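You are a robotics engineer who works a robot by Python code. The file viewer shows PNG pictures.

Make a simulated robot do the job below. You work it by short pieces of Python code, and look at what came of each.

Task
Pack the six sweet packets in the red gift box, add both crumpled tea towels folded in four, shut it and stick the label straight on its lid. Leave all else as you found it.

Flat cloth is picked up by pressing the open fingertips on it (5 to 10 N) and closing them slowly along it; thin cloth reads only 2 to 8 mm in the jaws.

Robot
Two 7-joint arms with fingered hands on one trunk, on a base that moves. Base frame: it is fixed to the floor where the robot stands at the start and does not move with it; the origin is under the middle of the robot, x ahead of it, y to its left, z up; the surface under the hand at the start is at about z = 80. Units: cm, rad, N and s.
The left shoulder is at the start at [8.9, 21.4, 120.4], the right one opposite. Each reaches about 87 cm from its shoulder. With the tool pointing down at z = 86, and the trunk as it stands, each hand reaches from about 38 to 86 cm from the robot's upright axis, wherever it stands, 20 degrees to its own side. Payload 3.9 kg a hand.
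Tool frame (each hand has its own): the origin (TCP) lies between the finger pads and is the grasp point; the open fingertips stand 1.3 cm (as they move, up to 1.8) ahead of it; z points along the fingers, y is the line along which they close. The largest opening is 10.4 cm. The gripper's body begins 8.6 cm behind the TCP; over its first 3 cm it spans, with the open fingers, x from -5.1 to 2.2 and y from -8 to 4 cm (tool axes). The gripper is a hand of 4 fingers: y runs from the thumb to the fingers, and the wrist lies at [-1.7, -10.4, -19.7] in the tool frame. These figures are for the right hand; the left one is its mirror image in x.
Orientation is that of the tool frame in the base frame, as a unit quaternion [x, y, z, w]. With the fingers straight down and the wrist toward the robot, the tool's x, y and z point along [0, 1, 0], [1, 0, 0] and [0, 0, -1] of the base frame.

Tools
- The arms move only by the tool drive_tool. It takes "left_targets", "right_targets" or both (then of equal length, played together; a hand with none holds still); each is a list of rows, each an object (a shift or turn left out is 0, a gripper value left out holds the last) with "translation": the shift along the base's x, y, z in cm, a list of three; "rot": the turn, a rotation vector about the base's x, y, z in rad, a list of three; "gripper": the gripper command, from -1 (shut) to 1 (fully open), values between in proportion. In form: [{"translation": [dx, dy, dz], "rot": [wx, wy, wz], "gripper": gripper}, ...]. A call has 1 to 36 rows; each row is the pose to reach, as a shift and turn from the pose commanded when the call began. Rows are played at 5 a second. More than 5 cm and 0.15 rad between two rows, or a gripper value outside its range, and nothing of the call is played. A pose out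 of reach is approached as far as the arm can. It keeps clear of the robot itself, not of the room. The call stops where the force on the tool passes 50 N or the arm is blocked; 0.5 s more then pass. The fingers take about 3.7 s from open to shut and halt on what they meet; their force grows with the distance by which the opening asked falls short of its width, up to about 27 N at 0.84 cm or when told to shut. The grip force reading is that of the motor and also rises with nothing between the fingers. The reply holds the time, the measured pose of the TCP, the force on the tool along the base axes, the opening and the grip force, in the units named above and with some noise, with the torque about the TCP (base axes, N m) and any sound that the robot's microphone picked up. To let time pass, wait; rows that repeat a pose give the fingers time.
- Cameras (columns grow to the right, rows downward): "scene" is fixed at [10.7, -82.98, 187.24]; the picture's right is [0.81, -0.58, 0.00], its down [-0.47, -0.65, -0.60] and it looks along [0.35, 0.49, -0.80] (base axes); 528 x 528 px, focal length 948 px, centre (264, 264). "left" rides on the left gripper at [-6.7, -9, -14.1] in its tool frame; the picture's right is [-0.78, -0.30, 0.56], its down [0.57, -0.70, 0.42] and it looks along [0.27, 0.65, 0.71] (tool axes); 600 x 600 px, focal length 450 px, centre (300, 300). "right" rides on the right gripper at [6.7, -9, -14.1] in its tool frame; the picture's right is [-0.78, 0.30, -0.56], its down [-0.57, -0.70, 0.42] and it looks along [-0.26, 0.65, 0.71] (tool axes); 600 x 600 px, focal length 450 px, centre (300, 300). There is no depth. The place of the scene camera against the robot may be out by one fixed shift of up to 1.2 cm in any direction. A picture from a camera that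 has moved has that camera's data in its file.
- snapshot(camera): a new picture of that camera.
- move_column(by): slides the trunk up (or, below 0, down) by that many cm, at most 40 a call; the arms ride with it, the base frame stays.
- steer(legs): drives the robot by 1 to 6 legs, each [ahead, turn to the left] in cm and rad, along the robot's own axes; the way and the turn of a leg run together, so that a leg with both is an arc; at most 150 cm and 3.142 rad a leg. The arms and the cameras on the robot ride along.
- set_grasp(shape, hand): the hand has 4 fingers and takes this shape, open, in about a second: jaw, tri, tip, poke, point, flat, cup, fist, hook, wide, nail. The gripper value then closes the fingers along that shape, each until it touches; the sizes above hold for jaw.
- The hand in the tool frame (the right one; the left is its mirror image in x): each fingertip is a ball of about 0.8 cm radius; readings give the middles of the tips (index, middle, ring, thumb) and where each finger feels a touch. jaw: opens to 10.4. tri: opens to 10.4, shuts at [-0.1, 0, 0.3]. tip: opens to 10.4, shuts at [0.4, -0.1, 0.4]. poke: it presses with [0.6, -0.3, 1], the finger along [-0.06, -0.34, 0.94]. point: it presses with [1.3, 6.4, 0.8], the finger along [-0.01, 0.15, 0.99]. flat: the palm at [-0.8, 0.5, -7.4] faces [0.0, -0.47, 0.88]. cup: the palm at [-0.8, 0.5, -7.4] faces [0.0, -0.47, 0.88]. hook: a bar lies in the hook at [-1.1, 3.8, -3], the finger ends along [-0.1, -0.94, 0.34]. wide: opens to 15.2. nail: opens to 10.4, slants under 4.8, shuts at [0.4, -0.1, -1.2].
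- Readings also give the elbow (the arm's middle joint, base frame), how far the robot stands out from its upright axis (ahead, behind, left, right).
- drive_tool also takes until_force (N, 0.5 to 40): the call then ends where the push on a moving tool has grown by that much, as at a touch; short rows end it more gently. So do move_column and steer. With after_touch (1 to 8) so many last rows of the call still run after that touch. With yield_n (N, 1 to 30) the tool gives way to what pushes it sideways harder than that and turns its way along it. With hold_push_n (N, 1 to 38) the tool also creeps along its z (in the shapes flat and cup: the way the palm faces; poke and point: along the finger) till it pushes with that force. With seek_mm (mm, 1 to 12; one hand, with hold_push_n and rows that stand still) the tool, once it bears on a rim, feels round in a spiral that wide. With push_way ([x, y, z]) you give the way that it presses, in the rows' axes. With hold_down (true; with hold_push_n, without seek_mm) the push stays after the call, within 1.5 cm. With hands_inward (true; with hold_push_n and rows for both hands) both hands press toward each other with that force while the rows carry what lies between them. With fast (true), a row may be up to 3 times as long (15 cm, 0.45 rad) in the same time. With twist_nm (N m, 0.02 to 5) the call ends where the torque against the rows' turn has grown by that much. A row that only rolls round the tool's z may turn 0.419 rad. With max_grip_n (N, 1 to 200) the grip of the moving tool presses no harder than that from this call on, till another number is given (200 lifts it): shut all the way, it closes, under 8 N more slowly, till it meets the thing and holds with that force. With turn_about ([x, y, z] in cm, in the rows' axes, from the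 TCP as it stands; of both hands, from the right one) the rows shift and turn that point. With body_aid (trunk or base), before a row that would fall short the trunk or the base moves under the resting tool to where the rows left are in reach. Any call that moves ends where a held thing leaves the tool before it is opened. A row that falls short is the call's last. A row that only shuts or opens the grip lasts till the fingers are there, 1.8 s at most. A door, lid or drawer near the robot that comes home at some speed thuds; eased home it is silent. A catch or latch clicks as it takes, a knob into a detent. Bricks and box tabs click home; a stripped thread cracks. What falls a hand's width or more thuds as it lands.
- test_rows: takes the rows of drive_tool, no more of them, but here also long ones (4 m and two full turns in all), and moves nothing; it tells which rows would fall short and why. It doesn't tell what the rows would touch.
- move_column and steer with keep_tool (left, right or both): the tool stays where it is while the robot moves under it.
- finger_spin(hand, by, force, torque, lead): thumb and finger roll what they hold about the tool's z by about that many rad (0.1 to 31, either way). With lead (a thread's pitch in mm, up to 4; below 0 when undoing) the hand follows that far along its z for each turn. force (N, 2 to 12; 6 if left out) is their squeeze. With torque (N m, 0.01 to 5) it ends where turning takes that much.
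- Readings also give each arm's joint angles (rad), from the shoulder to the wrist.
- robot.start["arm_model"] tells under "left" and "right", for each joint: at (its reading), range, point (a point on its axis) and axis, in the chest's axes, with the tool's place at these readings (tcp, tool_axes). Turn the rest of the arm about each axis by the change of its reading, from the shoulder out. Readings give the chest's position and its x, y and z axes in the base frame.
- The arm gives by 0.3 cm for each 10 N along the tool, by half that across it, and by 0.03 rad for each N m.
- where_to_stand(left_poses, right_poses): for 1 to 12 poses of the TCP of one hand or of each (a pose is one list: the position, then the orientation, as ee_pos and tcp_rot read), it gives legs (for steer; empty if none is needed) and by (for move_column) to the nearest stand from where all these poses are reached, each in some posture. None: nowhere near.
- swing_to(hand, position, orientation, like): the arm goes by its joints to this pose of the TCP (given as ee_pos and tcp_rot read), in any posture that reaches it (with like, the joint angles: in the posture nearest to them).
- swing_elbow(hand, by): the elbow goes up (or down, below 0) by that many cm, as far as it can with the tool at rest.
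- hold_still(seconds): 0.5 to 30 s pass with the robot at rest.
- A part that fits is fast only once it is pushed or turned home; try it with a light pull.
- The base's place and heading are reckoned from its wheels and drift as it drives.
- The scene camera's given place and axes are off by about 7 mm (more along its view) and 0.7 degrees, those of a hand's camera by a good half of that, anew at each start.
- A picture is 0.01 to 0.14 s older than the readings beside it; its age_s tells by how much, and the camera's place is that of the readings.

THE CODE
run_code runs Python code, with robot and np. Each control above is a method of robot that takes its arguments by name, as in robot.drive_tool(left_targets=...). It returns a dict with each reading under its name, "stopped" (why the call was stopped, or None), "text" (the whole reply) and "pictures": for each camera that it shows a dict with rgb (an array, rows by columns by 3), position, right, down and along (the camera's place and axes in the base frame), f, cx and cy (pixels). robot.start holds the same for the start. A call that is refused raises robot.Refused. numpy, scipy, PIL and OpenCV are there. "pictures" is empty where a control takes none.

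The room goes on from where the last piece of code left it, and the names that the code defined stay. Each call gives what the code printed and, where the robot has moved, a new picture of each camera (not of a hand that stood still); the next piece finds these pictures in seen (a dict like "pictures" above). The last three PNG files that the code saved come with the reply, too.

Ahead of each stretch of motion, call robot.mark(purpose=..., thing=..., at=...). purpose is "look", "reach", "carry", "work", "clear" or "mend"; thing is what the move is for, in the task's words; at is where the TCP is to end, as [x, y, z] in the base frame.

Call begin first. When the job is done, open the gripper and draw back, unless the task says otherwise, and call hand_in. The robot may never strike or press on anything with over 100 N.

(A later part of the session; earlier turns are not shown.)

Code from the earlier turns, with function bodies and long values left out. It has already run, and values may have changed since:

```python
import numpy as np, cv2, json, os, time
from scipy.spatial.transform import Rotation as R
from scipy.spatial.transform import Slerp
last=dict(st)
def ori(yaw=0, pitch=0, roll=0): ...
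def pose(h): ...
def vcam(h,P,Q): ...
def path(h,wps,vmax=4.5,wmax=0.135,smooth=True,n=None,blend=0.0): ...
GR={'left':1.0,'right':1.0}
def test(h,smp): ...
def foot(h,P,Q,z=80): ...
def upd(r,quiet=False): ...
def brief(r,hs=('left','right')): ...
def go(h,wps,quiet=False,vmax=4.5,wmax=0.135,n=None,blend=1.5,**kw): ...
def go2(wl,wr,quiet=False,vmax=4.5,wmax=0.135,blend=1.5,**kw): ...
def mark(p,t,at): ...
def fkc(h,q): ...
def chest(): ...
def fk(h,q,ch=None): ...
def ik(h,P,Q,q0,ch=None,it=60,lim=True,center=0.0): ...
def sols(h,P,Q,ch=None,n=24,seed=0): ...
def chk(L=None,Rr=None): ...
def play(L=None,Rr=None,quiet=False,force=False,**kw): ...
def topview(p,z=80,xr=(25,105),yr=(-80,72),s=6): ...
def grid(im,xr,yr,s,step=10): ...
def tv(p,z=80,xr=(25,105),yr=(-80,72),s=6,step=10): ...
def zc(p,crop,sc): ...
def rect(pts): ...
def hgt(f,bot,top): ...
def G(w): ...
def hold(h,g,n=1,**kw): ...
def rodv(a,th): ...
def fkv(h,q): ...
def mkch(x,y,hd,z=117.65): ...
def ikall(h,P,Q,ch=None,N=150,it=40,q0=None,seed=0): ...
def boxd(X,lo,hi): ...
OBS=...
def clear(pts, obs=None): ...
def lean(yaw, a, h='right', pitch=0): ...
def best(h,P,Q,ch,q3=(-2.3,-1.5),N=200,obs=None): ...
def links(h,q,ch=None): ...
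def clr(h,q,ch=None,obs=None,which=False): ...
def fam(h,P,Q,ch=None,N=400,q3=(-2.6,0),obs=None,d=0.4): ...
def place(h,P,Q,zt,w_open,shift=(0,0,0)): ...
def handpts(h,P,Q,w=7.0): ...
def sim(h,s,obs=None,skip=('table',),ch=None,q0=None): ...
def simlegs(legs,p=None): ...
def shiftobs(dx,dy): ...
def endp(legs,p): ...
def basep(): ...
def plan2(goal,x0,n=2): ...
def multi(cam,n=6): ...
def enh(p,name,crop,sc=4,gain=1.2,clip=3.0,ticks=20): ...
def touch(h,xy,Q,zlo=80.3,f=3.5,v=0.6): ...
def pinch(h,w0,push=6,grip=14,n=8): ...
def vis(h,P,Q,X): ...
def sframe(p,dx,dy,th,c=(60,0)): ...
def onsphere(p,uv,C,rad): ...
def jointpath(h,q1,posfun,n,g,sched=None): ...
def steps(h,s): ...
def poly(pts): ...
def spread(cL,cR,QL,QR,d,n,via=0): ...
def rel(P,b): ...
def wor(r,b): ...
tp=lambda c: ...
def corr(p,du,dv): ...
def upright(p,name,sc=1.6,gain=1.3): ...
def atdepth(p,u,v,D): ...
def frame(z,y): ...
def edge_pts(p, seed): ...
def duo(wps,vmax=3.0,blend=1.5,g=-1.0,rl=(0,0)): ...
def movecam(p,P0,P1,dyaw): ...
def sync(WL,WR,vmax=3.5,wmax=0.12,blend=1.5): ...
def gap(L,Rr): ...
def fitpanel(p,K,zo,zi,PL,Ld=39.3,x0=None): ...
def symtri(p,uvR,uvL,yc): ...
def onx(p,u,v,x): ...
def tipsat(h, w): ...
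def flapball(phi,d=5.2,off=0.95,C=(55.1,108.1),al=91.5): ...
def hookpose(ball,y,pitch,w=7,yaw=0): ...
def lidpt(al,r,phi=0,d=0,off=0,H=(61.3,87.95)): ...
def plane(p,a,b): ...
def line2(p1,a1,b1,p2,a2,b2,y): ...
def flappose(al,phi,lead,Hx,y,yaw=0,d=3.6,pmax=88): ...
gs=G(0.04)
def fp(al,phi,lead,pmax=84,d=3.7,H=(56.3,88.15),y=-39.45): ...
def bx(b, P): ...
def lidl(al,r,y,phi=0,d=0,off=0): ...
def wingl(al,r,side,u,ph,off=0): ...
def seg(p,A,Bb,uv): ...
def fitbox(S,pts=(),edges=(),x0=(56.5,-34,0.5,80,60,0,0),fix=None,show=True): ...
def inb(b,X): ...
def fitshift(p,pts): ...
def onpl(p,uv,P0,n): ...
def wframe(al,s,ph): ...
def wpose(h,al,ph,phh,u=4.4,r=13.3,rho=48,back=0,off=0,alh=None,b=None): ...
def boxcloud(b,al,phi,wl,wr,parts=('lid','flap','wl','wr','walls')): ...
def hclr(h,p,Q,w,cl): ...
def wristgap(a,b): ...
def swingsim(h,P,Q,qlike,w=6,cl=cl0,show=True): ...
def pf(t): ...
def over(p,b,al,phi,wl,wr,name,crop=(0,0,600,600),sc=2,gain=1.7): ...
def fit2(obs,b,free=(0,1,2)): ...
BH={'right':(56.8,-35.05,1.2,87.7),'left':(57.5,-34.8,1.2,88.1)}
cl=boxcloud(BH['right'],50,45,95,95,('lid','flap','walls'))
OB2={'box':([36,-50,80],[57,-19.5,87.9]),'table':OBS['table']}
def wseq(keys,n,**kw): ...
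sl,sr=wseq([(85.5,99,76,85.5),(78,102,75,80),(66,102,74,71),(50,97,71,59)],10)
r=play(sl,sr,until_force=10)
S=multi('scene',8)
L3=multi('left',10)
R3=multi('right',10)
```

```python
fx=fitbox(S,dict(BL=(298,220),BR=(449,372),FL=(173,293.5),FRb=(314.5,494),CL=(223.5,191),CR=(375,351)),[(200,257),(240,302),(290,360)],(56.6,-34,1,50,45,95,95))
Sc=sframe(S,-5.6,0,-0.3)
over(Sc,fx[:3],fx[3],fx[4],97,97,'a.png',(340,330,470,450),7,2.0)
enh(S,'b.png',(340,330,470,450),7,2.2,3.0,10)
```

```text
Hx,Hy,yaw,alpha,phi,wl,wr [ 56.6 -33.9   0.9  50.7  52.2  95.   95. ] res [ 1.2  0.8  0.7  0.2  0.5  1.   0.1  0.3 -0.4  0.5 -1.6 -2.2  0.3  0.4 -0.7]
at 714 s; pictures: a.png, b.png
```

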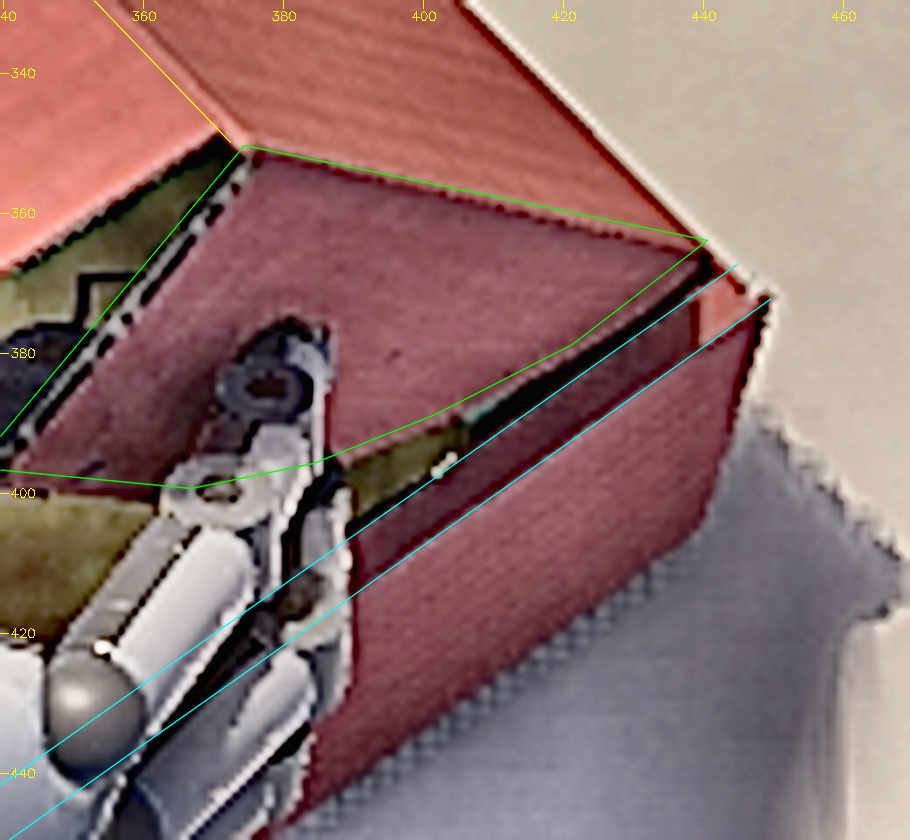

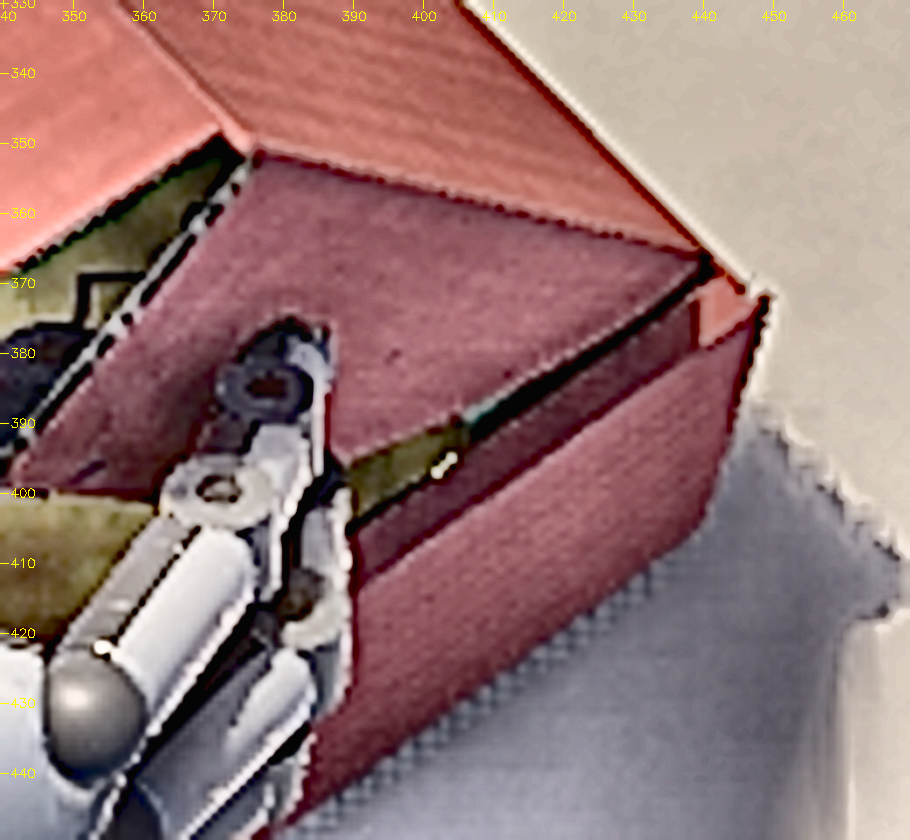

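```python
def tuck(al,phi,d,s,y=0.,b=None,yaw=0,hover=0,L=20.3):
    b=b or BH['right']
    T=lidl(al,L,y,phi,d,0.92);F=lidl(al,L-s,y,0,0,0.92+hover)
    v=F-T;D=np.linalg.norm(v);pit=np.degrees(np.arctan2(v[2],v[0]))
    Q=ori(b[2]+yaw,pit,0);w=D-1.6
    return bx(b,(T+F)/2)-Q.apply([0,0,0.33]),Q,G(w),pit,w
for k in [(48,50,5.8,4.6),(40,62,5.6,4.8),(32,80,5.3,5),(26,98,5.0,5),(23,108,4.8,5),(18,103,4.8,5)]:
    P,Q,g,pit,w=tuck(*k);qq,m,pts=ikall('right',P,Q,N=200)
    ok=qq[:,5]<0
    i=np.argmax(np.where(ok,m,-1));cl=boxcloud(BH['right'],k[0],k[1],87,87,('lid','flap','walls'))
    print(k,P.round(1),round(pit),round(w,1),len(qq),qq[i].round(2),m[i].round(2),pts[i,3].round(0),hclr('right',P,Q,w,cl))
# left backstop search
cls={al:np.vstack(list(boxcloud(BH['left'],al,ph,87,87).values())) for al,ph in ((38,66),(23,108))}
res=[]
for yaw in (-30,-45,-60,-75,-90):
  for pit in (-15,0,15,30,45):
    for rol in (0,-15,-30,-45):
      for w in (0.5,10.4):
        Q=ori(yaw+1,pit,rol);X,rad=handpts('left',np.zeros(3),Q,w)
        tips=Q.apply([[-0.7-0.05*w,w/2+0.75,0.35],[1.1,w/2+0.8,0.4],[3+0.05*w,w/2+0.8,0]]);j=tips[:,0].argmin()
        for yy in (4,7,9.5):
            P=bx(BH['left'],np.array([0.15+0.8,yy,-3.5]))-tips[j]
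            Xw=X+P;mask=np.ones(len(X),bool);mask[[11,12]]=False
            if w<1: mask[14]=False
            c=min((np.linalg.norm(Xw[mask][:,None]-C[None],axis=2).min(1)-rad[mask]).min() for C in cls.values())
            tb=(Xw[:,2]-rad).min()-80.2
            if c>0.5 and tb>1.0:
                qq,m,pts=ikall('left',P,Q,q0=np.array([[0.3,0.6,0,1.6,0.3,-1.2,1.5],[0.6,1,-0.8,1.4,0,-1.2,2]]),it=40)
                if len(qq): res.append((yaw,pit,rol,w,yy,round(c,1),round(tb,1),m.max().round(2),qq[m.argmax()].round(2)))
for x in sorted(res,key=lambda x:-x[7])[:40]: print(x)
```

```text
(48, 50, 5.8, 4.6) [ 42.3 -35.4 102.1] -20 8.6 56 [ 2.25  0.78 -2.01  1.98  1.85 -0.92  1.4 ] 0.53 [ 21. -63. 139.] {'lid': (0.2, 12), 'flap': (0.2, 14), 'walls': (15.2, 11)}
(40, 62, 5.6, 4.8) [ 40.7 -35.4  99.3] -7 8.3 78 [ 1.15  0.76 -1.1   2.2   0.86 -1.68  1.5 ] 0.32 [ 25. -71. 113.] {'lid': (0.1, 11), 'flap': (0.2, 14), 'walls': (11.3, 14)}
(32, 80, 5.3, 5) [ 39.8 -35.4  96.2] 9 7.5 92 [ 0.26 -0.04 -0.77  2.12 -0.42 -1.72  0.64] 0.29 [  7. -54.  90.] {'lid': (0.1, 11), 'flap': (0.1, 14), 'walls': (7.0, 14)}
(26, 98, 5.0, 5) [ 39.7 -35.4  94. ] 23 6.3 88 [-0.02 -0.02 -0.86  2.13 -0.72 -1.32  0.67] 0.38 [ -0. -55.  89.] {'lid': (0.1, 12), 'flap': (0.2, 14), 'walls': (3.9, 14)}
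(23, 108, 4.8, 5) [ 39.8 -35.4  93. ] 30 5.7 88 [-0.11  0.01 -0.88  2.1  -0.85 -1.13  0.76] 0.41 [ -3. -56.  89.] {'lid': (0.1, 12), 'flap': (0.1, 14), 'walls': (2.7, 14)}
(18, 103, 4.8, 5) [ 39.2 -35.4  91.6] 32 5.9 101 [-0.16  0.06 -0.89  2.08 -0.94 -1.04  0.85] 0.43 [ -5. -57.  89.] {'lid': (0.1, 12), 'flap': (0.1, 14), 'walls': (1.1, 14)}
(-30, -15, -30, 10.4, 9.5, np.float64(0.9), np.float64(2.4), np.float64(1.03), array([ 0.99,  0.97, -1.06,  1.43,  1.77, -0.98,  0.23]))
(-45, -15, -15, 10.4, 7, np.float64(0.6), np.float64(3.0), np.float64(0.97), array([ 1.15,  0.88, -1.21,  1.38,  1.68, -1.04,  0.  ]))
(-30, 0, -30, 10.4, 9.5, np.float64(0.9), np.float64(2.4), np.float64(0.96), array([ 0.52,  0.74, -0.46,  1.55,  1.36, -1.05,  0.08]))
(-45, -15, -15, 10.4, 9.5, np.float64(1.2), np.float64(3.0), np.float64(0.96), array([ 1.13,  0.92, -1.2 ,  1.38,  1.72, -1.04, -0.05]))
(-30, -15, -15, 10.4, 9.5, np.float64(0.9), np.float64(3.0), np.float64(0.94), array([ 1.01,  0.98, -1.11,  1.57,  1.46, -1.01,  0.37]))
(-45, -15, 0, 10.4, 9.5, np.float64(0.6), np.float64(3.5), np.float64(0.93), array([ 1.15,  0.97, -1.27,  1.58,  1.4 , -0.99,  0.11]))
(-45, 0, -15, 10.4, 7, np.float64(0.6), np.float64(3.0), np.float64(0.92), array([ 0.66,  0.74, -0.6 ,  1.52,  1.31, -1.09, -0.13]))
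(-45, 0, -15, 10.4, 9.5, np.float64(0.6), np.float64(3.0), np.float64(0.9), array([ 0.64,  0.77, -0.56,  1.51,  1.35, -1.11, -0.18]))
(-30, 0, -45, 10.4, 9.5, np.float64(0.8), np.float64(1.9), np.float64(0.87), array([ 0.54,  0.66, -0.36,  1.35,  1.61, -1.14, -0.06]))
(-60, -15, -15, 10.4, 7, np.float64(1.1), np.float64(3.0), np.float64(0.87), array([ 1.26,  0.76, -1.29,  1.12,  1.89, -1.14, -0.41]))
(-30, -15, -45, 10.4, 9.5, np.float64(0.9), np.float64(2.0), np.float64(0.85), array([ 0.92,  0.91, -0.96,  1.26,  2.01, -1.03,  0.1 ]))
(-45, -15, -30, 10.4, 7, np.float64(0.7), np.float64(2.4), np.float64(0.85), array([ 1.11,  0.79, -1.11,  1.13,  1.92, -1.15, -0.13]))
(-60, -15, -15, 10.4, 9.5, np.float64(1.1), np.float64(3.0), np.float64(0.85), array([ 1.24,  0.8 , -1.28,  1.12,  1.91, -1.16, -0.45]))
(-30, -15, 0, 10.4, 9.5, np.float64(0.8), np.float64(3.5), np.float64(0.84), array([ 1.02,  0.95, -1.14,  1.68,  1.16, -1.1 ,  0.48]))
(-45, -15, -30, 10.4, 9.5, np.float64(1.8), np.float64(2.4), np.float64(0.83), array([ 1.1 ,  0.83, -1.1 ,  1.12,  1.95, -1.17, -0.18]))
(-45, 0, -30, 10.4, 7, np.float64(0.7), np.float64(2.4), np.float64(0.79), array([ 0.71,  0.65, -0.5 ,  1.27,  1.54, -1.22, -0.26]))
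(-60, 0, -15, 10.4, 7, np.float64(0.7), np.float64(3.0), np.float64(0.78), array([ 0.82,  0.67, -0.62,  1.24,  1.52, -1.23, -0.52]))
(-45, 0, -30, 10.4, 9.5, np.float64(1.2), np.float64(2.4), np.float64(0.76), array([ 0.7 ,  0.67, -0.47,  1.25,  1.56, -1.24, -0.31]))
(-60, 0, -15, 10.4, 9.5, np.float64(0.7), np.float64(3.0), np.float64(0.75), array([ 0.8 ,  0.7 , -0.59,  1.23,  1.53, -1.26, -0.57]))
(-45, -15, -45, 10.4, 7, np.float64(0.7), np.float64(2.0), np.float64(0.68), array([ 1.09,  0.65, -0.98,  0.8 ,  2.07, -1.32, -0.24]))
(-75, -15, -15, 10.4, 7, np.float64(0.9), np.float64(3.0), np.float64(0.68), array([ 1.34,  0.55, -1.31,  0.73,  1.99, -1.32, -0.82]))
(-75, -15, -15, 10.4, 9.5, np.float64(0.9), np.float64(3.0), np.float64(0.67), array([ 1.32,  0.6 , -1.31,  0.73,  2.  , -1.34, -0.86]))
(-45, -15, -45, 10.4, 9.5, np.float64(2.2), np.float64(2.0), np.float64(0.65), array([ 1.09,  0.67, -0.97,  0.76,  2.07, -1.36, -0.28]))
(-45, 0, -45, 10.4, 7, np.float64(0.6), np.float64(1.9), np.float64(0.63), array([ 0.8 ,  0.54, -0.41,  0.93,  1.7 , -1.37, -0.38]))
(-45, 0, -45, 10.4, 9.5, np.float64(1.8), np.float64(1.9), np.float64(0.6), array([ 0.81,  0.56, -0.38,  0.89,  1.71, -1.41, -0.42]))
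(-75, 0, -15, 10.4, 7, np.float64(0.6), np.float64(3.0), np.float64(0.59), array([ 1.02,  0.52, -0.64,  0.82,  1.61, -1.42, -0.93]))
(-60, 0, -30, 10.4, 7, np.float64(1.4), np.float64(2.4), np.float64(0.57), array([ 0.96,  0.51, -0.53,  0.8 ,  1.64, -1.43, -0.66]))
(-60, -15, -30, 10.4, 7, np.float64(1.8), np.float64(2.4), np.float64(0.56), array([ 1.26,  0.52, -1.13,  0.59,  1.99, -1.41, -0.57]))
(-75, 0, -15, 10.4, 9.5, np.float64(0.7), np.float64(3.0), np.float64(0.56), array([ 1.02,  0.55, -0.61,  0.8 ,  1.61, -1.45, -0.97]))
(-60, 0, -30, 10.4, 9.5, np.float64(1.4), np.float64(2.4), np.float64(0.54), array([ 0.96,  0.54, -0.5 ,  0.76,  1.64, -1.47, -0.7 ]))
(-60, -15, -30, 10.4, 9.5, np.float64(1.8), np.float64(2.4), np.float64(0.53), array([ 1.25,  0.54, -1.12,  0.57,  2.  , -1.44, -0.61]))
(-75, -15, -15, 0.5, 9.5, np.float64(0.6), np.float64(3.1), np.float64(0.42), array([ 1.26,  0.3 , -0.76,  0.45,  1.45, -1.47, -0.89]))
(-75, -15, -15, 0.5, 7, np.float64(0.6), np.float64(3.1), np.float64(0.33), array([ 1.34,  0.26, -1.03,  0.36,  1.72, -1.4 , -0.9 ]))
at 714 s; pictures: none, as the robot has not moved
```

```python
def thumbpose(al,phi,d,pit,w,y=-1.,yaw=0,roll=0,b=None,L=20.3,lift=0):
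    b=b or BH['right'];T=bx(b,lidl(al,L,y,phi,d,0.92))+[0,0,lift];Q=ori(b[2]+yaw,pit,roll)
    return T-Q.apply([0,-(w/2+0.75),0.22]),Q,G(w)
a48=wpose('left',48,86,71,alh=57);b48=wpose('right',48,86,71,alh=57)
Br=BH['right'];Pw,Qw=b48
Pt,Qt,gt=thumbpose(48,64,5.6,8,7.5,yaw=8,roll=4)
slp=Slerp([0,1],R.concatenate([Qw,Qt]));print(np.degrees((Qw*Qt.inv()).magnitude()),Pt)
def mk(wps,P0,Q0,g0,h='right',**kw):
    global pose
    old=pose;gg=GR[h];GR[h]=g0
    pose=lambda hh:(P0,Q0) if hh==h else old(hh)
    try: return path(h,wps,**kw)
    finally: pose=old;GR[h]=gg
wp=[(Pw-Qw.apply([0,0,6.5]),slp(0.03),G(3.5)),(bx(Br,[-22,-19.5,13]),slp(0.2),G(4.5)),(bx(Br,[-21.5,-18,22]),slp(0.5),G(6)),(bx(Br,[-17.5,-7,23]),slp(0.88),G(7.5)),(Pt+[0,0,3.5],Qt,gt),(Pt,Qt,gt)]
sr=mk(wp,Pw,Qw,G(3.5),vmax=3.6,wmax=0.135,blend=1.0)
cl=boxcloud(Br,48,51,87,87);q=np.array(last['right_joint angles'])
gp=gap([(*a48,gs)]*len(sr),sr)
for (p,Q,g),gg in zip(sr,gp):
    qq,m,pts=ikall('right',p,Q,q0=q,it=30)
    if len(qq): q=qq[0]
    print(inb(Br,p).round(1),len(qq),q.round(2),{k:v[0] for k,v in hclr('right',p,Q,(g+1)*5.2,cl).items() if k!='wl'},round(gg,1),round(wristgap(a48,(p,Q))),clr('right',q,obs=OB2).round(0))
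print(chk(Rr=[(*b48,gs)]+sr))
print(hclr('left',*a48,0.3,boxcloud(BH['left'],48,66,87,87,('flap',))))
```

```text
97.33174311778977 [ 41.98 -35.76 102.97]
[-14.4 -14.3   6.9] 1 [ 0.05  0.65 -0.93  2.03 -1.13 -1.35  2.92] {'lid': 4.0, 'flap': 4.8, 'wr': 1.2, 'walls': 4.6} 10.9 19 [6.]
[-17.4 -15.3   7.8] 1 [-0.02  0.74 -0.93  2.15 -1.15 -1.36  2.9 ] {'lid': 5.9, 'flap': 5.5, 'wr': 0.6, 'walls': 7.2} 12.8 21 [8.]
[-19.7 -16.8   9.4] 1 [-0.1   0.88 -0.9   2.3  -1.1  -1.32  2.83] {'lid': 7.1, 'flap': 5.2, 'wr': 3.1, 'walls': 8.5} 15.5 25 [11.]
[-21.1 -18.4  11.6] 1 [-0.16  1.07 -0.82  2.45 -0.99 -1.26  2.75] {'lid': 8.2, 'flap': 4.8, 'wr': 5.8, 'walls': 10.7} 18.5 29 [15.]
[-21.8 -19.1  13.8] 0 [-0.16  1.07 -0.82  2.45 -0.99 -1.26  2.75] {'lid': 8.8, 'flap': 4.9, 'wr': 7.8, 'walls': 13.0} 20.4 32 [15.]
[-21.8 -18.9  16.2] 0 [-0.16  1.07 -0.82  2.45 -0.99 -1.26  2.75] {'lid': 8.8, 'flap': 4.8, 'wr': 9.1, 'walls': 15.1} 21.0 34 [15.]
[-21.7 -18.5  18.5] 0 [-0.16  1.07 -0.82  2.45 -0.99 -1.26  2.75] {'lid': 9.2, 'flap': 5.5, 'wr': 9.6, 'walls': 17.3} 20.9 37 [15.]
[-21.4 -17.8  20.5] 0 [-0.16  1.07 -0.82  2.45 -0.99 -1.26  2.75] {'lid': 9.7, 'flap': 6.3, 'wr': 10.1, 'walls': 19.2} 20.7 39 [15.]
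[-20.9 -16.3  21.6] 0 [-0.16  1.07 -0.82  2.45 -0.99 -1.26  2.75] {'lid': 9.3, 'flap': 6.4, 'wr': 9.7, 'walls': 20.1} 19.8 39 [15.]
[-20.1 -14.1  21.9] 0 [-0.16  1.07 -0.82  2.45 -0.99 -1.26  2.75] {'lid': 8.1, 'flap': 5.8, 'wr': 8.6, 'walls': 20.3} 18.1 39 [15.]
[-19.3 -11.8  22.1] 0 [-0.16  1.07 -0.82  2.45 -0.99 -1.26  2.75] {'lid': 7.5, 'flap': 5.7, 'wr': 8.0, 'walls': 20.5} 16.5 39 [15.]
[-18.4  -9.6  22.3] 0 [-0.16  1.07 -0.82  2.45 -0.99 -1.26  2.75] {'lid': 7.5, 'flap': 5.9, 'wr': 8.2, 'walls': 20.8} 15.1 38 [15.]
[-17.5  -7.2  22.1] 0 [-0.16  1.07 -0.82  2.45 -0.99 -1.26  2.75] {'lid': 7.2, 'flap': 5.7, 'wr': 9.0, 'walls': 20.6} 13.5 38 [15.]
[-16.5  -4.5  20.9] 1 [ 0.93  0.94 -0.77  2.48  0.67 -1.62  1.39] {'lid': 6.1, 'flap': 4.7, 'wr': 10.0, 'walls': 19.6} 11.5 36 [26.]
[-15.5  -2.   19. ] 1 [ 1.    0.85 -0.87  2.38  0.67 -1.62  1.35] {'lid': 4.6, 'flap': 2.9, 'wr': 11.4, 'walls': 17.9} 9.5 34 [26.]
[-14.8  -0.4  16.4] 1 [ 1.01  0.8  -0.95  2.32  0.62 -1.59  1.33] {'lid': 2.9, 'flap': 0.4, 'wr': 11.5, 'walls': 15.4} 8.1 32 [24.]
[-14.8  -0.4  14.8] 1 [ 0.99  0.81 -0.98  2.32  0.58 -1.57  1.34] {'lid': 1.9, 'flap': -0.2, 'wr': 10.9, 'walls': 13.8} 7.6 30 [24.]
(False, 'right hand would fall short: row 6, 7, 8, 9, 10, 11, 12, 13, 14, 15, 16, 17, 18 (row 6: joint 4 at its end (1 is at the shoulder); short by 0.9 cm and 0.052 rad; another posture of the arm reaches the last pose; with body_aid the robot looks for a place from which the rows are in reach)\nright fingertips at the last pose, as now bent (base frame): [[43.1, -34.3, 102.3], [43.1, -36.2, 102.1], [43.3, -38.2, 102.6], [41.4, -35.4, 102.3]]')
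{'flap': (2.9, 4)}
at 714 s; pictures: scene
```

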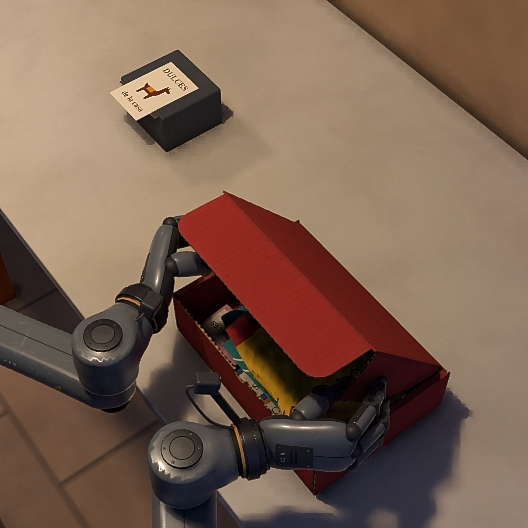

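```python
def show(h,s,cl,other=None,skip=('wl',)):
    q=np.array(last[h+'_joint angles']);B=BH[h]
    for p,Q,g in s:
        qq,m,pts=ikall(h,p,Q,q0=q,it=30)
        if len(qq): q=qq[0]
        gg=None
        if other: gg=(gap([other],[(p,Q,g)]) if h=='right' else gap([(p,Q,g)],[other]))[0].round(1)
        print(inb(B,p).round(1),len(qq),q.round(2),{k:v[0] for k,v in hclr(h,p,Q,(g+1)*5.2,cl).items() if k not in skip},gg,clr(h,q,obs=OB2).round(0))
wp=[(Pw+[-5.6,-0.4,0.6],slp(0.02),G(3.5)),(bx(Br,[-18,-21.5,11]),slp(0.2),G(4.5)),(bx(Br,[-12.5,-21,18.5]),ori(-22,38,14),G(6)),(bx(Br,[-11.5,-9,20.5]),ori(2,16,10),G(7.5)),(Pt+[0.5,-0.5,3.8],Qt,gt),(Pt,Qt,gt)]
sr=mk(wp,Pw,Qw,G(3.5),vmax=3.6,wmax=0.135,blend=1.0)
show('right',sr,cl,(*a48,gs))
print(chk(Rr=[(*b48,gs)]+sr))
```

```text
[-14.4 -13.9   6.8] 1 [ 0.06  0.64 -0.94  2.03 -1.13 -1.35  2.92] {'lid': 3.9, 'flap': 4.9, 'wr': 1.5, 'walls': 4.5} 10.5 [5.]
[-17.  -14.9   7.4] 1 [-0.01  0.71 -0.94  2.12 -1.15 -1.36  2.91] {'lid': 5.7, 'flap': 5.8, 'wr': 0.7, 'walls': 6.7} 12.2 [7.]
[-18.  -17.2   8.6] 1 [-0.07  0.89 -0.88  2.26 -1.06 -1.28  2.84] {'lid': 6.9, 'flap': 5.6, 'wr': 1.4, 'walls': 7.7} 15.3 [10.]
[-17.9 -20.   10. ] 1 [-0.11  1.09 -0.77  2.36 -0.92 -1.18  2.79] {'lid': 8.0, 'flap': 6.0, 'wr': 3.7, 'walls': 9.3} 18.5 [12.]
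[-17.4 -21.3  11.3] 1 [-0.11  1.2  -0.71  2.41 -0.8  -1.15  2.69] {'lid': 8.0, 'flap': 6.2, 'wr': 5.0, 'walls': 10.6} 19.6 [14.]
[-16.6 -21.4  12.5] 1 [-0.05  1.25 -0.7   2.45 -0.69 -1.18  2.53] {'lid': 7.3, 'flap': 5.6, 'wr': 5.2, 'walls': 11.5} 19.1 [16.]
[-15.7 -21.3  13.6] 1 [ 0.03  1.28 -0.71  2.47 -0.58 -1.21  2.37] {'lid': 6.6, 'flap': 5.1, 'wr': 5.3, 'walls': 12.4} 18.5 [17.]
[-14.9 -21.2  14.8] 1 [ 0.13  1.31 -0.72  2.49 -0.47 -1.24  2.21] {'lid': 6.1, 'flap': 4.9, 'wr': 5.4, 'walls': 13.3} 18.0 [19.]
[-14.  -21.1  15.9] 0 [ 0.13  1.31 -0.72  2.49 -0.47 -1.24  2.21] {'lid': 5.8, 'flap': 5.0, 'wr': 5.5, 'walls': 14.3} 17.6 [19.]
[-13.2 -21.   17.1] 0 [ 0.13  1.31 -0.72  2.49 -0.47 -1.24  2.21] {'lid': 5.7, 'flap': 5.2, 'wr': 5.7, 'walls': 15.3} 17.2 [19.]
[-12.6 -19.9  18. ] 0 [ 0.13  1.31 -0.72  2.49 -0.47 -1.24  2.21] {'lid': 4.9, 'flap': 4.8, 'wr': 5.0, 'walls': 15.8} 16.4 [19.]
[-12.2 -17.6  18.6] 0 [ 0.13  1.31 -0.72  2.49 -0.47 -1.24  2.21] {'lid': 3.2, 'flap': 3.0, 'wr': 3.5, 'walls': 16.3} 16.6 [19.]
[-12.  -14.6  19.1] 0 [ 0.13  1.31 -0.72  2.49 -0.47 -1.24  2.21] {'lid': 2.3, 'flap': 1.8, 'wr': 2.8, 'walls': 16.9} 16.6 [19.]
[-11.7 -11.7  19.6] 1 [ 0.8   1.21 -0.81  2.46  0.46 -1.33  1.48] {'lid': 3.0, 'flap': 2.4, 'wr': 3.9, 'walls': 17.8} 16.8 [27.]
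[-11.9  -8.6  19.7] 1 [ 0.9   1.14 -0.82  2.42  0.63 -1.35  1.4 ] {'lid': 3.7, 'flap': 2.9, 'wr': 6.0, 'walls': 18.5} 16.5 [28.]
[-12.8  -5.4  19.4] 1 [ 1.    1.03 -0.89  2.38  0.68 -1.44  1.38] {'lid': 4.2, 'flap': 2.9, 'wr': 8.6, 'walls': 18.3} 13.7 [29.]
[-13.8  -2.5  18.5] 1 [ 1.08  0.94 -0.95  2.35  0.71 -1.51  1.37] {'lid': 4.6, 'flap': 2.2, 'wr': 11.2, 'walls': 17.4} 10.8 [28.]
[-14.6  -0.6  16.4] 1 [ 1.09  0.88 -1.02  2.33  0.67 -1.53  1.39] {'lid': 3.1, 'flap': 0.3, 'wr': 11.4, 'walls': 15.4} 8.4 [26.]
[-14.8  -0.4  14.8] 1 [ 1.06  0.87 -1.05  2.33  0.63 -1.51  1.4 ] {'lid': 1.9, 'flap': -0.2, 'wr': 10.9, 'walls': 13.8} 7.6 [25.]
(True, 'every row is in reach\nright fingertips at the last pose, as now bent (base frame): [[43.1, -34.3, 102.3], [43.1, -36.2, 102.1], [43.3, -38.2, 102.6], [41.4, -35.4, 102.3]]')
at 714 s; pictures: scene
```

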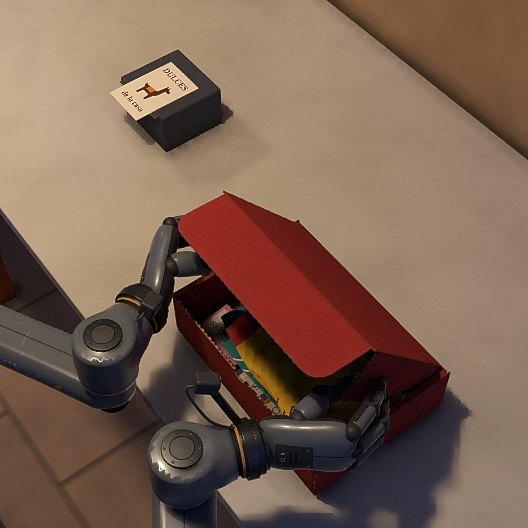

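```python
wp=[(Pw+[-7.2,-0.3,0.8],slp(0.0),G(3.5)),(bx(Br,[-18.5,-22,10]),slp(0.15),G(4.5)),(bx(Br,[-9.5,-24,19]),ori(-26,34,20),G(6)),(bx(Br,[-9.5,-10,21.5]),ori(0,14,14),G(7.5)),(Pt+[0.6,-0.6,4.2],Qt,gt),(Pt,Qt,gt)]
sr=mk(wp,Pw,Qw,G(3.5),vmax=3.6,wmax=0.14,blend=0.8)
show('right',sr,cl,(*a48,gs))
print(chk(Rr=[(*b48,gs)]+sr)[0])
```

```text
[-14.4 -13.8   6.8] 1 [ 0.06  0.63 -0.94  2.02 -1.14 -1.36  2.93] {'lid': 3.9, 'flap': 4.9, 'wr': 1.5, 'walls': 4.4} 10.4 [5.]
[-17.7 -14.    7.2] 1 [-0.01  0.67 -0.97  2.11 -1.19 -1.39  2.93] {'lid': 6.0, 'flap': 5.7, 'wr': 1.6, 'walls': 6.6} 11.5 [7.]
[-19.2 -15.7   7.8] 1 [-0.07  0.78 -0.94  2.2  -1.17 -1.37  2.92] {'lid': 7.3, 'flap': 6.0, 'wr': 2.2, 'walls': 7.1} 13.9 [9.]
[-19.  -18.9   8.7] 1 [-0.11  0.96 -0.86  2.29 -1.06 -1.28  2.89] {'lid': 8.7, 'flap': 6.4, 'wr': 3.1, 'walls': 7.9} 17.2 [10.]
[-18.2 -21.4   9.8] 1 [-0.14  1.13 -0.75  2.35 -0.94 -1.19  2.87] {'lid': 9.0, 'flap': 7.1, 'wr': 4.9, 'walls': 9.5} 19.8 [12.]
[-17.  -22.3  11.1] 1 [-0.11  1.21 -0.71  2.39 -0.81 -1.16  2.73] {'lid': 8.4, 'flap': 6.8, 'wr': 5.7, 'walls': 10.8} 20.1 [14.]
[-15.5 -22.7  12.5] 1 [-0.04  1.27 -0.68  2.42 -0.66 -1.16  2.57] {'lid': 7.6, 'flap': 6.4, 'wr': 6.0, 'walls': 12.1} 20.0 [15.]
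[-14.1 -23.   14. ] 1 [ 0.05  1.33 -0.66  2.44 -0.5  -1.16  2.41] {'lid': 7.2, 'flap': 6.4, 'wr': 6.4, 'walls': 13.3} 20.1 [18.]
[-12.7 -23.3  15.4] 1 [ 0.15  1.38 -0.66  2.45 -0.35 -1.16  2.25] {'lid': 7.2, 'flap': 6.9, 'wr': 7.0, 'walls': 14.7} 20.4 [19.]
[-11.2 -23.6  16.8] 1 [ 0.27  1.42 -0.66  2.45 -0.19 -1.16  2.09] {'lid': 7.6, 'flap': 7.5, 'wr': 7.6, 'walls': 16.1} 20.8 [20.]
[-10.  -23.4  18.1] 1 [ 0.4   1.43 -0.7   2.44 -0.05 -1.19  1.91] {'lid': 7.8, 'flap': 7.9, 'wr': 7.9, 'walls': 17.2} 20.8 [21.]
[ -9.5 -21.3  19. ] 1 [ 0.52  1.42 -0.71  2.44  0.14 -1.17  1.77] {'lid': 6.2, 'flap': 6.4, 'wr': 6.3, 'walls': 17.5} 20.7 [23.]
[ -9.5 -17.8  19.7] 1 [ 0.65  1.36 -0.74  2.44  0.33 -1.19  1.64] {'lid': 3.8, 'flap': 3.9, 'wr': 4.0, 'walls': 17.6} 20.1 [24.]
[ -9.5 -14.4  20.3] 1 [ 0.78  1.29 -0.77  2.41  0.52 -1.22  1.53] {'lid': 3.1, 'flap': 3.1, 'wr': 3.4, 'walls': 18.4} 19.8 [26.]
[ -9.7 -11.   20.7] 1 [ 0.9   1.21 -0.79  2.37  0.69 -1.24  1.43] {'lid': 3.8, 'flap': 3.8, 'wr': 4.9, 'walls': 19.4} 19.6 [28.]
[-10.7  -7.8  20.5] 1 [ 0.99  1.13 -0.84  2.35  0.74 -1.33  1.39] {'lid': 4.0, 'flap': 3.9, 'wr': 6.9, 'walls': 19.8} 16.8 [29.]
[-12.3  -4.7  19.9] 1 [ 1.07  1.03 -0.91  2.35  0.75 -1.42  1.39] {'lid': 4.3, 'flap': 3.5, 'wr': 9.3, 'walls': 19.0} 13.6 [29.]
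[-13.7  -2.   18.8] 1 [ 1.13  0.95 -0.98  2.33  0.76 -1.5   1.38] {'lid': 4.8, 'flap': 2.7, 'wr': 11.6, 'walls': 17.9} 10.6 [29.]
[-14.6  -0.6  16.4] 1 [ 1.12  0.9  -1.05  2.33  0.69 -1.51  1.41] {'lid': 3.0, 'flap': 0.3, 'wr': 11.4, 'walls': 15.4} 8.4 [26.]
[-14.8  -0.4  14.8] 1 [ 1.1   0.89 -1.08  2.33  0.64 -1.49  1.43] {'lid': 1.9, 'flap': -0.2, 'wr': 10.9, 'walls': 13.8} 7.6 [25.]
True
at 714 s; pictures: scene
```

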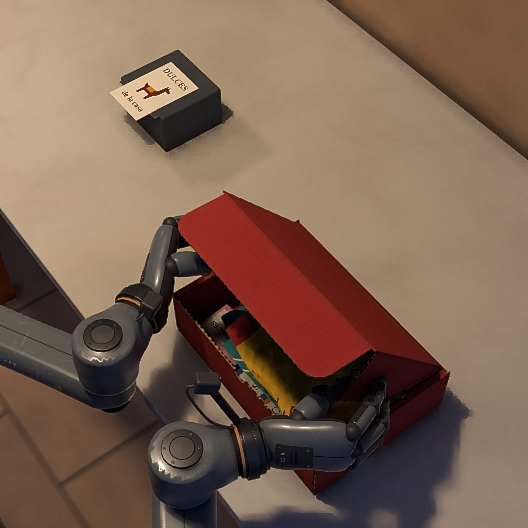

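```python
mark('clear','right wing of the gift box lid',b48[0])
l2,r2=wseq([(50,97,71,59),(48,86,71,57)],2)
r=play(l2+[l2[-1]],r2+[(*b48,G(3.5))])
for h in ('left','right'): print(h,[ (k,v) for k,v in r.items() if 'touch' in k and h in k],r[h+'_torque'],r[h+'_joint angles'])
S=multi('scene',6);enh(S,'b.png',(320,330,470,470),6,2.2,3.0,10)
```

```text
t=716.5 stopped=None
  L p=[44.75, -21.46, 95.01] F=[-0.9, 2.4, 4.0] w=0.1 gf=12.3
  R p=[44.81, -48.62, 94.34] F=[-1.2, 0.1, -0.5] w=3.58 gf=0.1
  extra: {'left_touch': [[-0.85, 0.32, 0.5], [1.04, -0.15, 0.47], None, [0.25, -0.43, 0.1]], "left joints allow a turn about the tool's z of": [6.109, -1.396], "right joints allow a turn about the tool's z of": [1.571, -5.236]}
left [('left_touch', [[-0.85, 0.32, 0.5], [1.04, -0.15, 0.47], None, [0.25, -0.43, 0.1]])] [-0.13, -0.11, 0.23] [0.105, 0.658, -0.935, 2.002, -1.077, -1.435, 2.951]
right [] [0.01, -0.08, 0.0] [0.098, 0.614, -0.925, 1.969, -1.101, -1.314, 2.922]
at 717 s; pictures: scene, right, left, b.png
```

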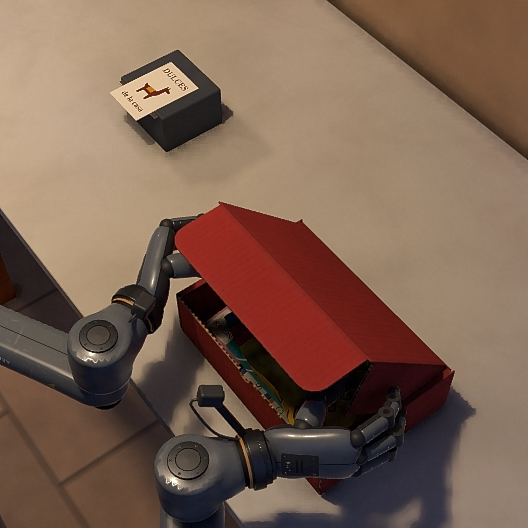

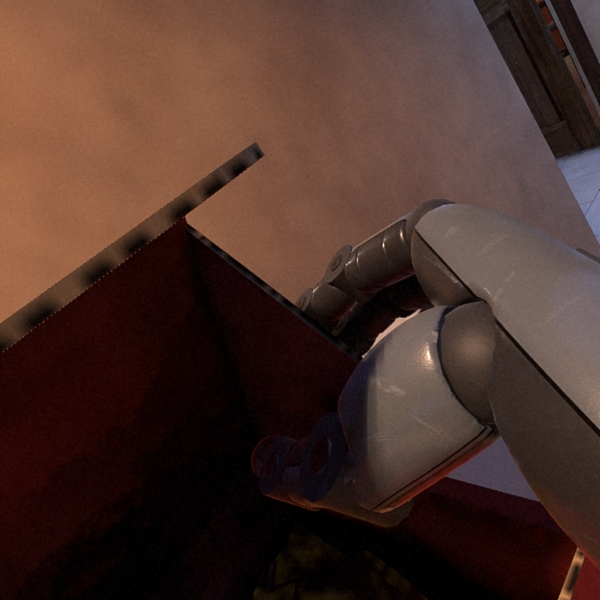

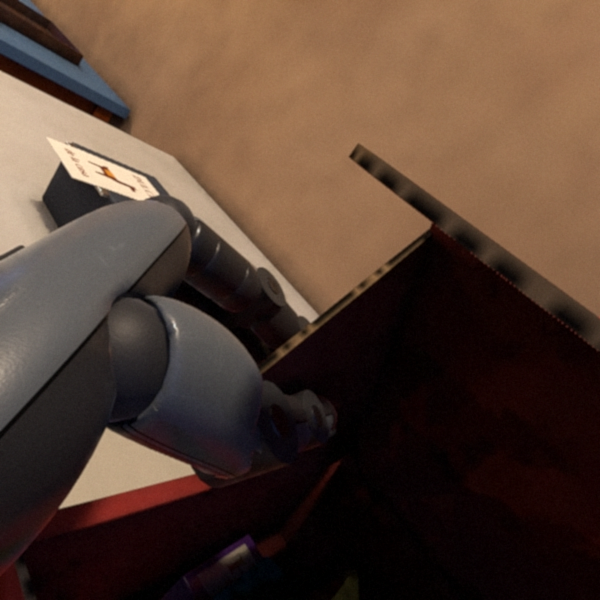

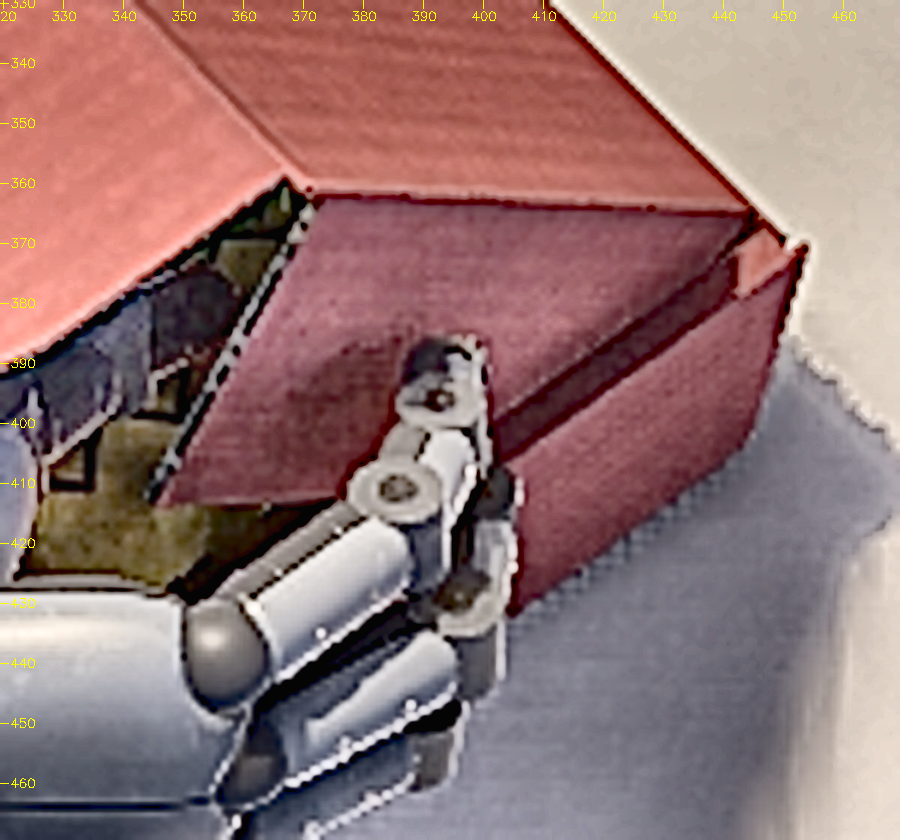

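```python
enh(S,'a.png',(160,180,470,510),3,1.8,3.0,20)
fx=fitbox(S,dict(BL=(301,219.5),BR=(453.5,370.5),FL=(177,293),FRb=(320,493),CL=(219,202),CR=(370,361)),[(200,274),(240,320),(285,375)],(56.6,-34,1,47,50,86,86))
over(corr(multi('right',6),2,5.5),(BH['right'][0]+fx[0]-56.6,BH['right'][1]+fx[1]+33.9,fx[2],87.7),fx[3],fx[4],86,86,'b.png',(0,100,600,600),1.5 if False else 2,2.5)
```

```text
Hx,Hy,yaw,alpha,phi,wl,wr [ 57.1 -34.1   1.1  45.9  53.1  86.   86. ] res [ 1.4  0.5  0.6  0.1  0.4  1.1 -0.3  0.2 -0.3  0.2 -1.4 -1.5  1.2  0.8 -1.9]
at 717 s; pictures: a.png, b.png
```

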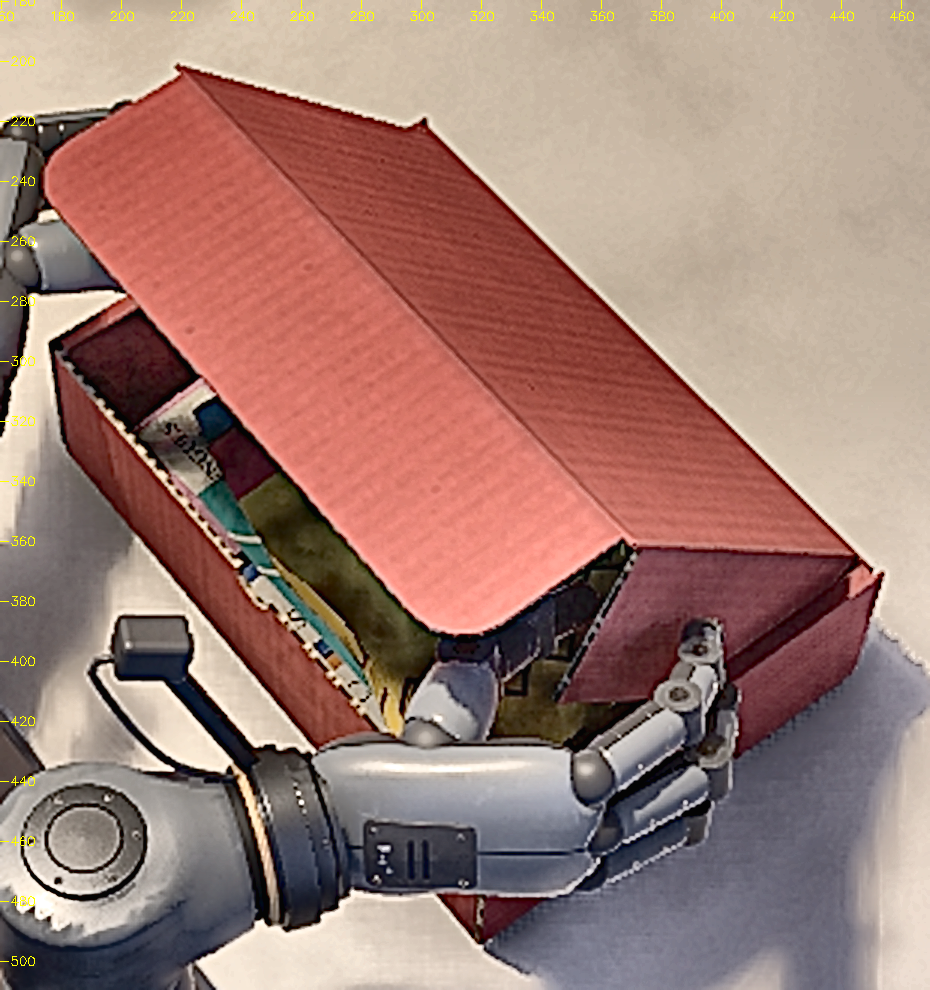

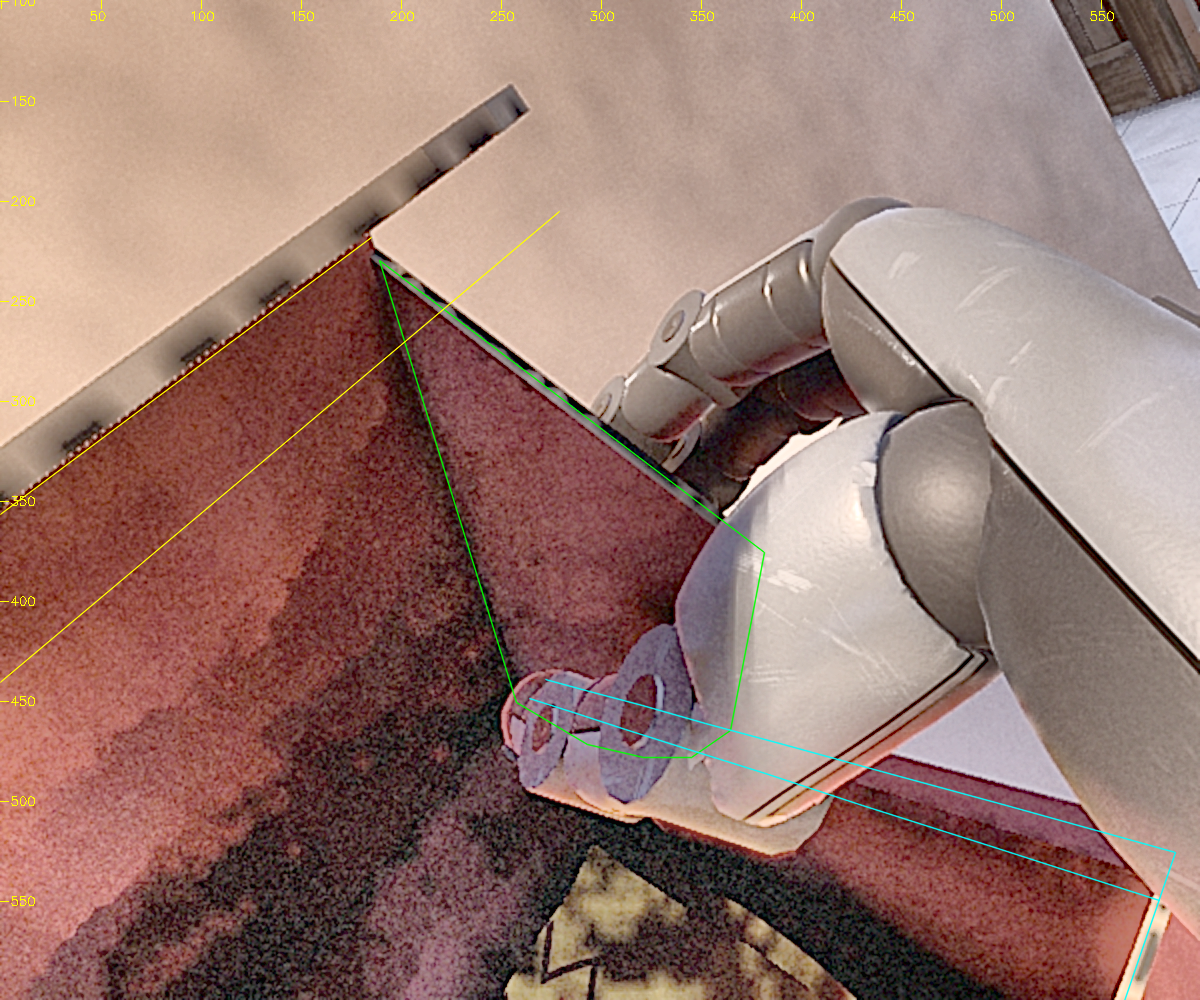

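```python
BH['right']=(57.3,-35.25,1.1,87.7);BH['left']=(58.0,-35.0,1.1,88.1);Br=BH['right']
Pw,Qw=pose('right')
Pt,Qt,gt=thumbpose(46,60,5.7,8,7.5,y=-0.5,yaw=6,roll=3)
slp=Slerp([0,1],R.concatenate([Qw,Qt]))
wp=[(Pw+[-7.0,-0.3,0.7],Qw,G(3.5)),(bx(Br,[-19,-22,10]),slp(0.15),G(4.5)),(bx(Br,[-10,-24,18.5]),ori(-26,34,20),G(6)),(bx(Br,[-10,-10,21]),ori(0,14,14),G(7.5)),(Pt+[0.5,-0.6,4.2],Qt,gt),(Pt+[0,0,1.2],Qt,gt)]
sr=path('right',wp,vmax=3.6,wmax=0.14,blend=0.8)+[(Pt+[0,0,0.5],Qt,gt),(Pt,Qt,gt)]
cl=boxcloud(Br,46,47,85,85)
print([min(v[0] for v in hclr('right',p,Q,(g+1)*5.2,cl).values()) for p,Q,g in sr],gap([(*pose('left'),gs)]*len(sr),sr).min())
mark('reach','tuck flap of the gift box lid',Pt)
r=play(None,sr);print(r['right_joint angles'],r.get('right_touch'))
```

```text
[0.7, 0.7, 2.4, 2.8, 4.7, 5.7, 5.9, 6.3, 6.8, 7.5, 7.9, 6.6, 4.1, 3.0, 3.7, 3.9, 3.6, 3.0, 1.4, 0.0, -0.5, -0.2] 7.209142041129598
t=721.4 stopped=None
  R p=[41.91, -35.7, 102.66] F=[-0.5, 0.7, 1.3] w=7.42 gf=0.0
  extra: {'left_touch': [[-0.77, 0.23, 0.42], [1.04, -0.06, 0.55], None, [0.02, -0.35, 0.14]], 'right_touch': [None, None, None, [-0.34, -4.81, 1.07]], "right joints allow a turn about the tool's z of": [1.396, -4.363]}
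[1.056, 0.827, -1.052, 2.323, 0.592, -1.585, 1.426] [None, None, None, [-0.34, -4.81, 1.07]]
at 721 s; pictures: scene, right
```

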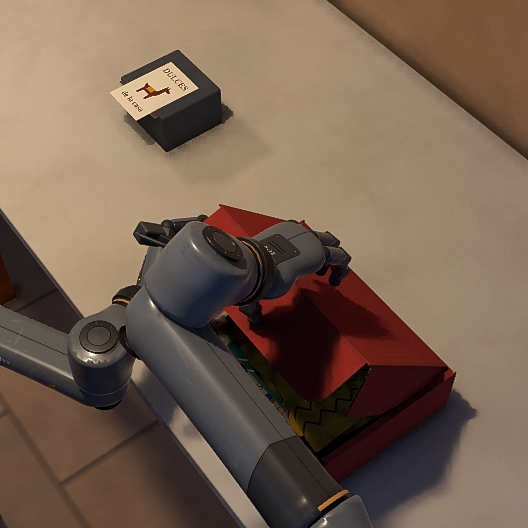

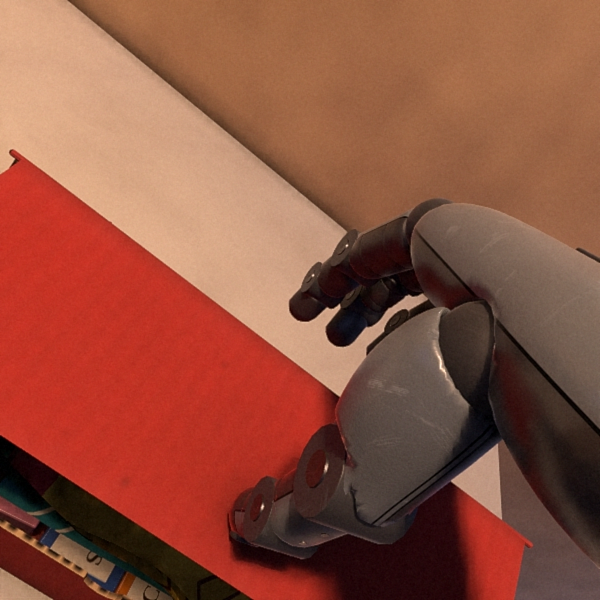

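```python
R3=corr(multi('right',6),2,5.5)
over(R3,Br,46,60,85,85,'a.png',(0,100,600,600),2,1.6)
print(r['right_fingertips'])
```

```text
[[1.05, 4.56, 0.39], [-1.19, 4.56, 0.47], [-3.34, 4.51, 0.04], [-0.06, -4.6, 0.26]]
at 721 s; pictures: a.png
```

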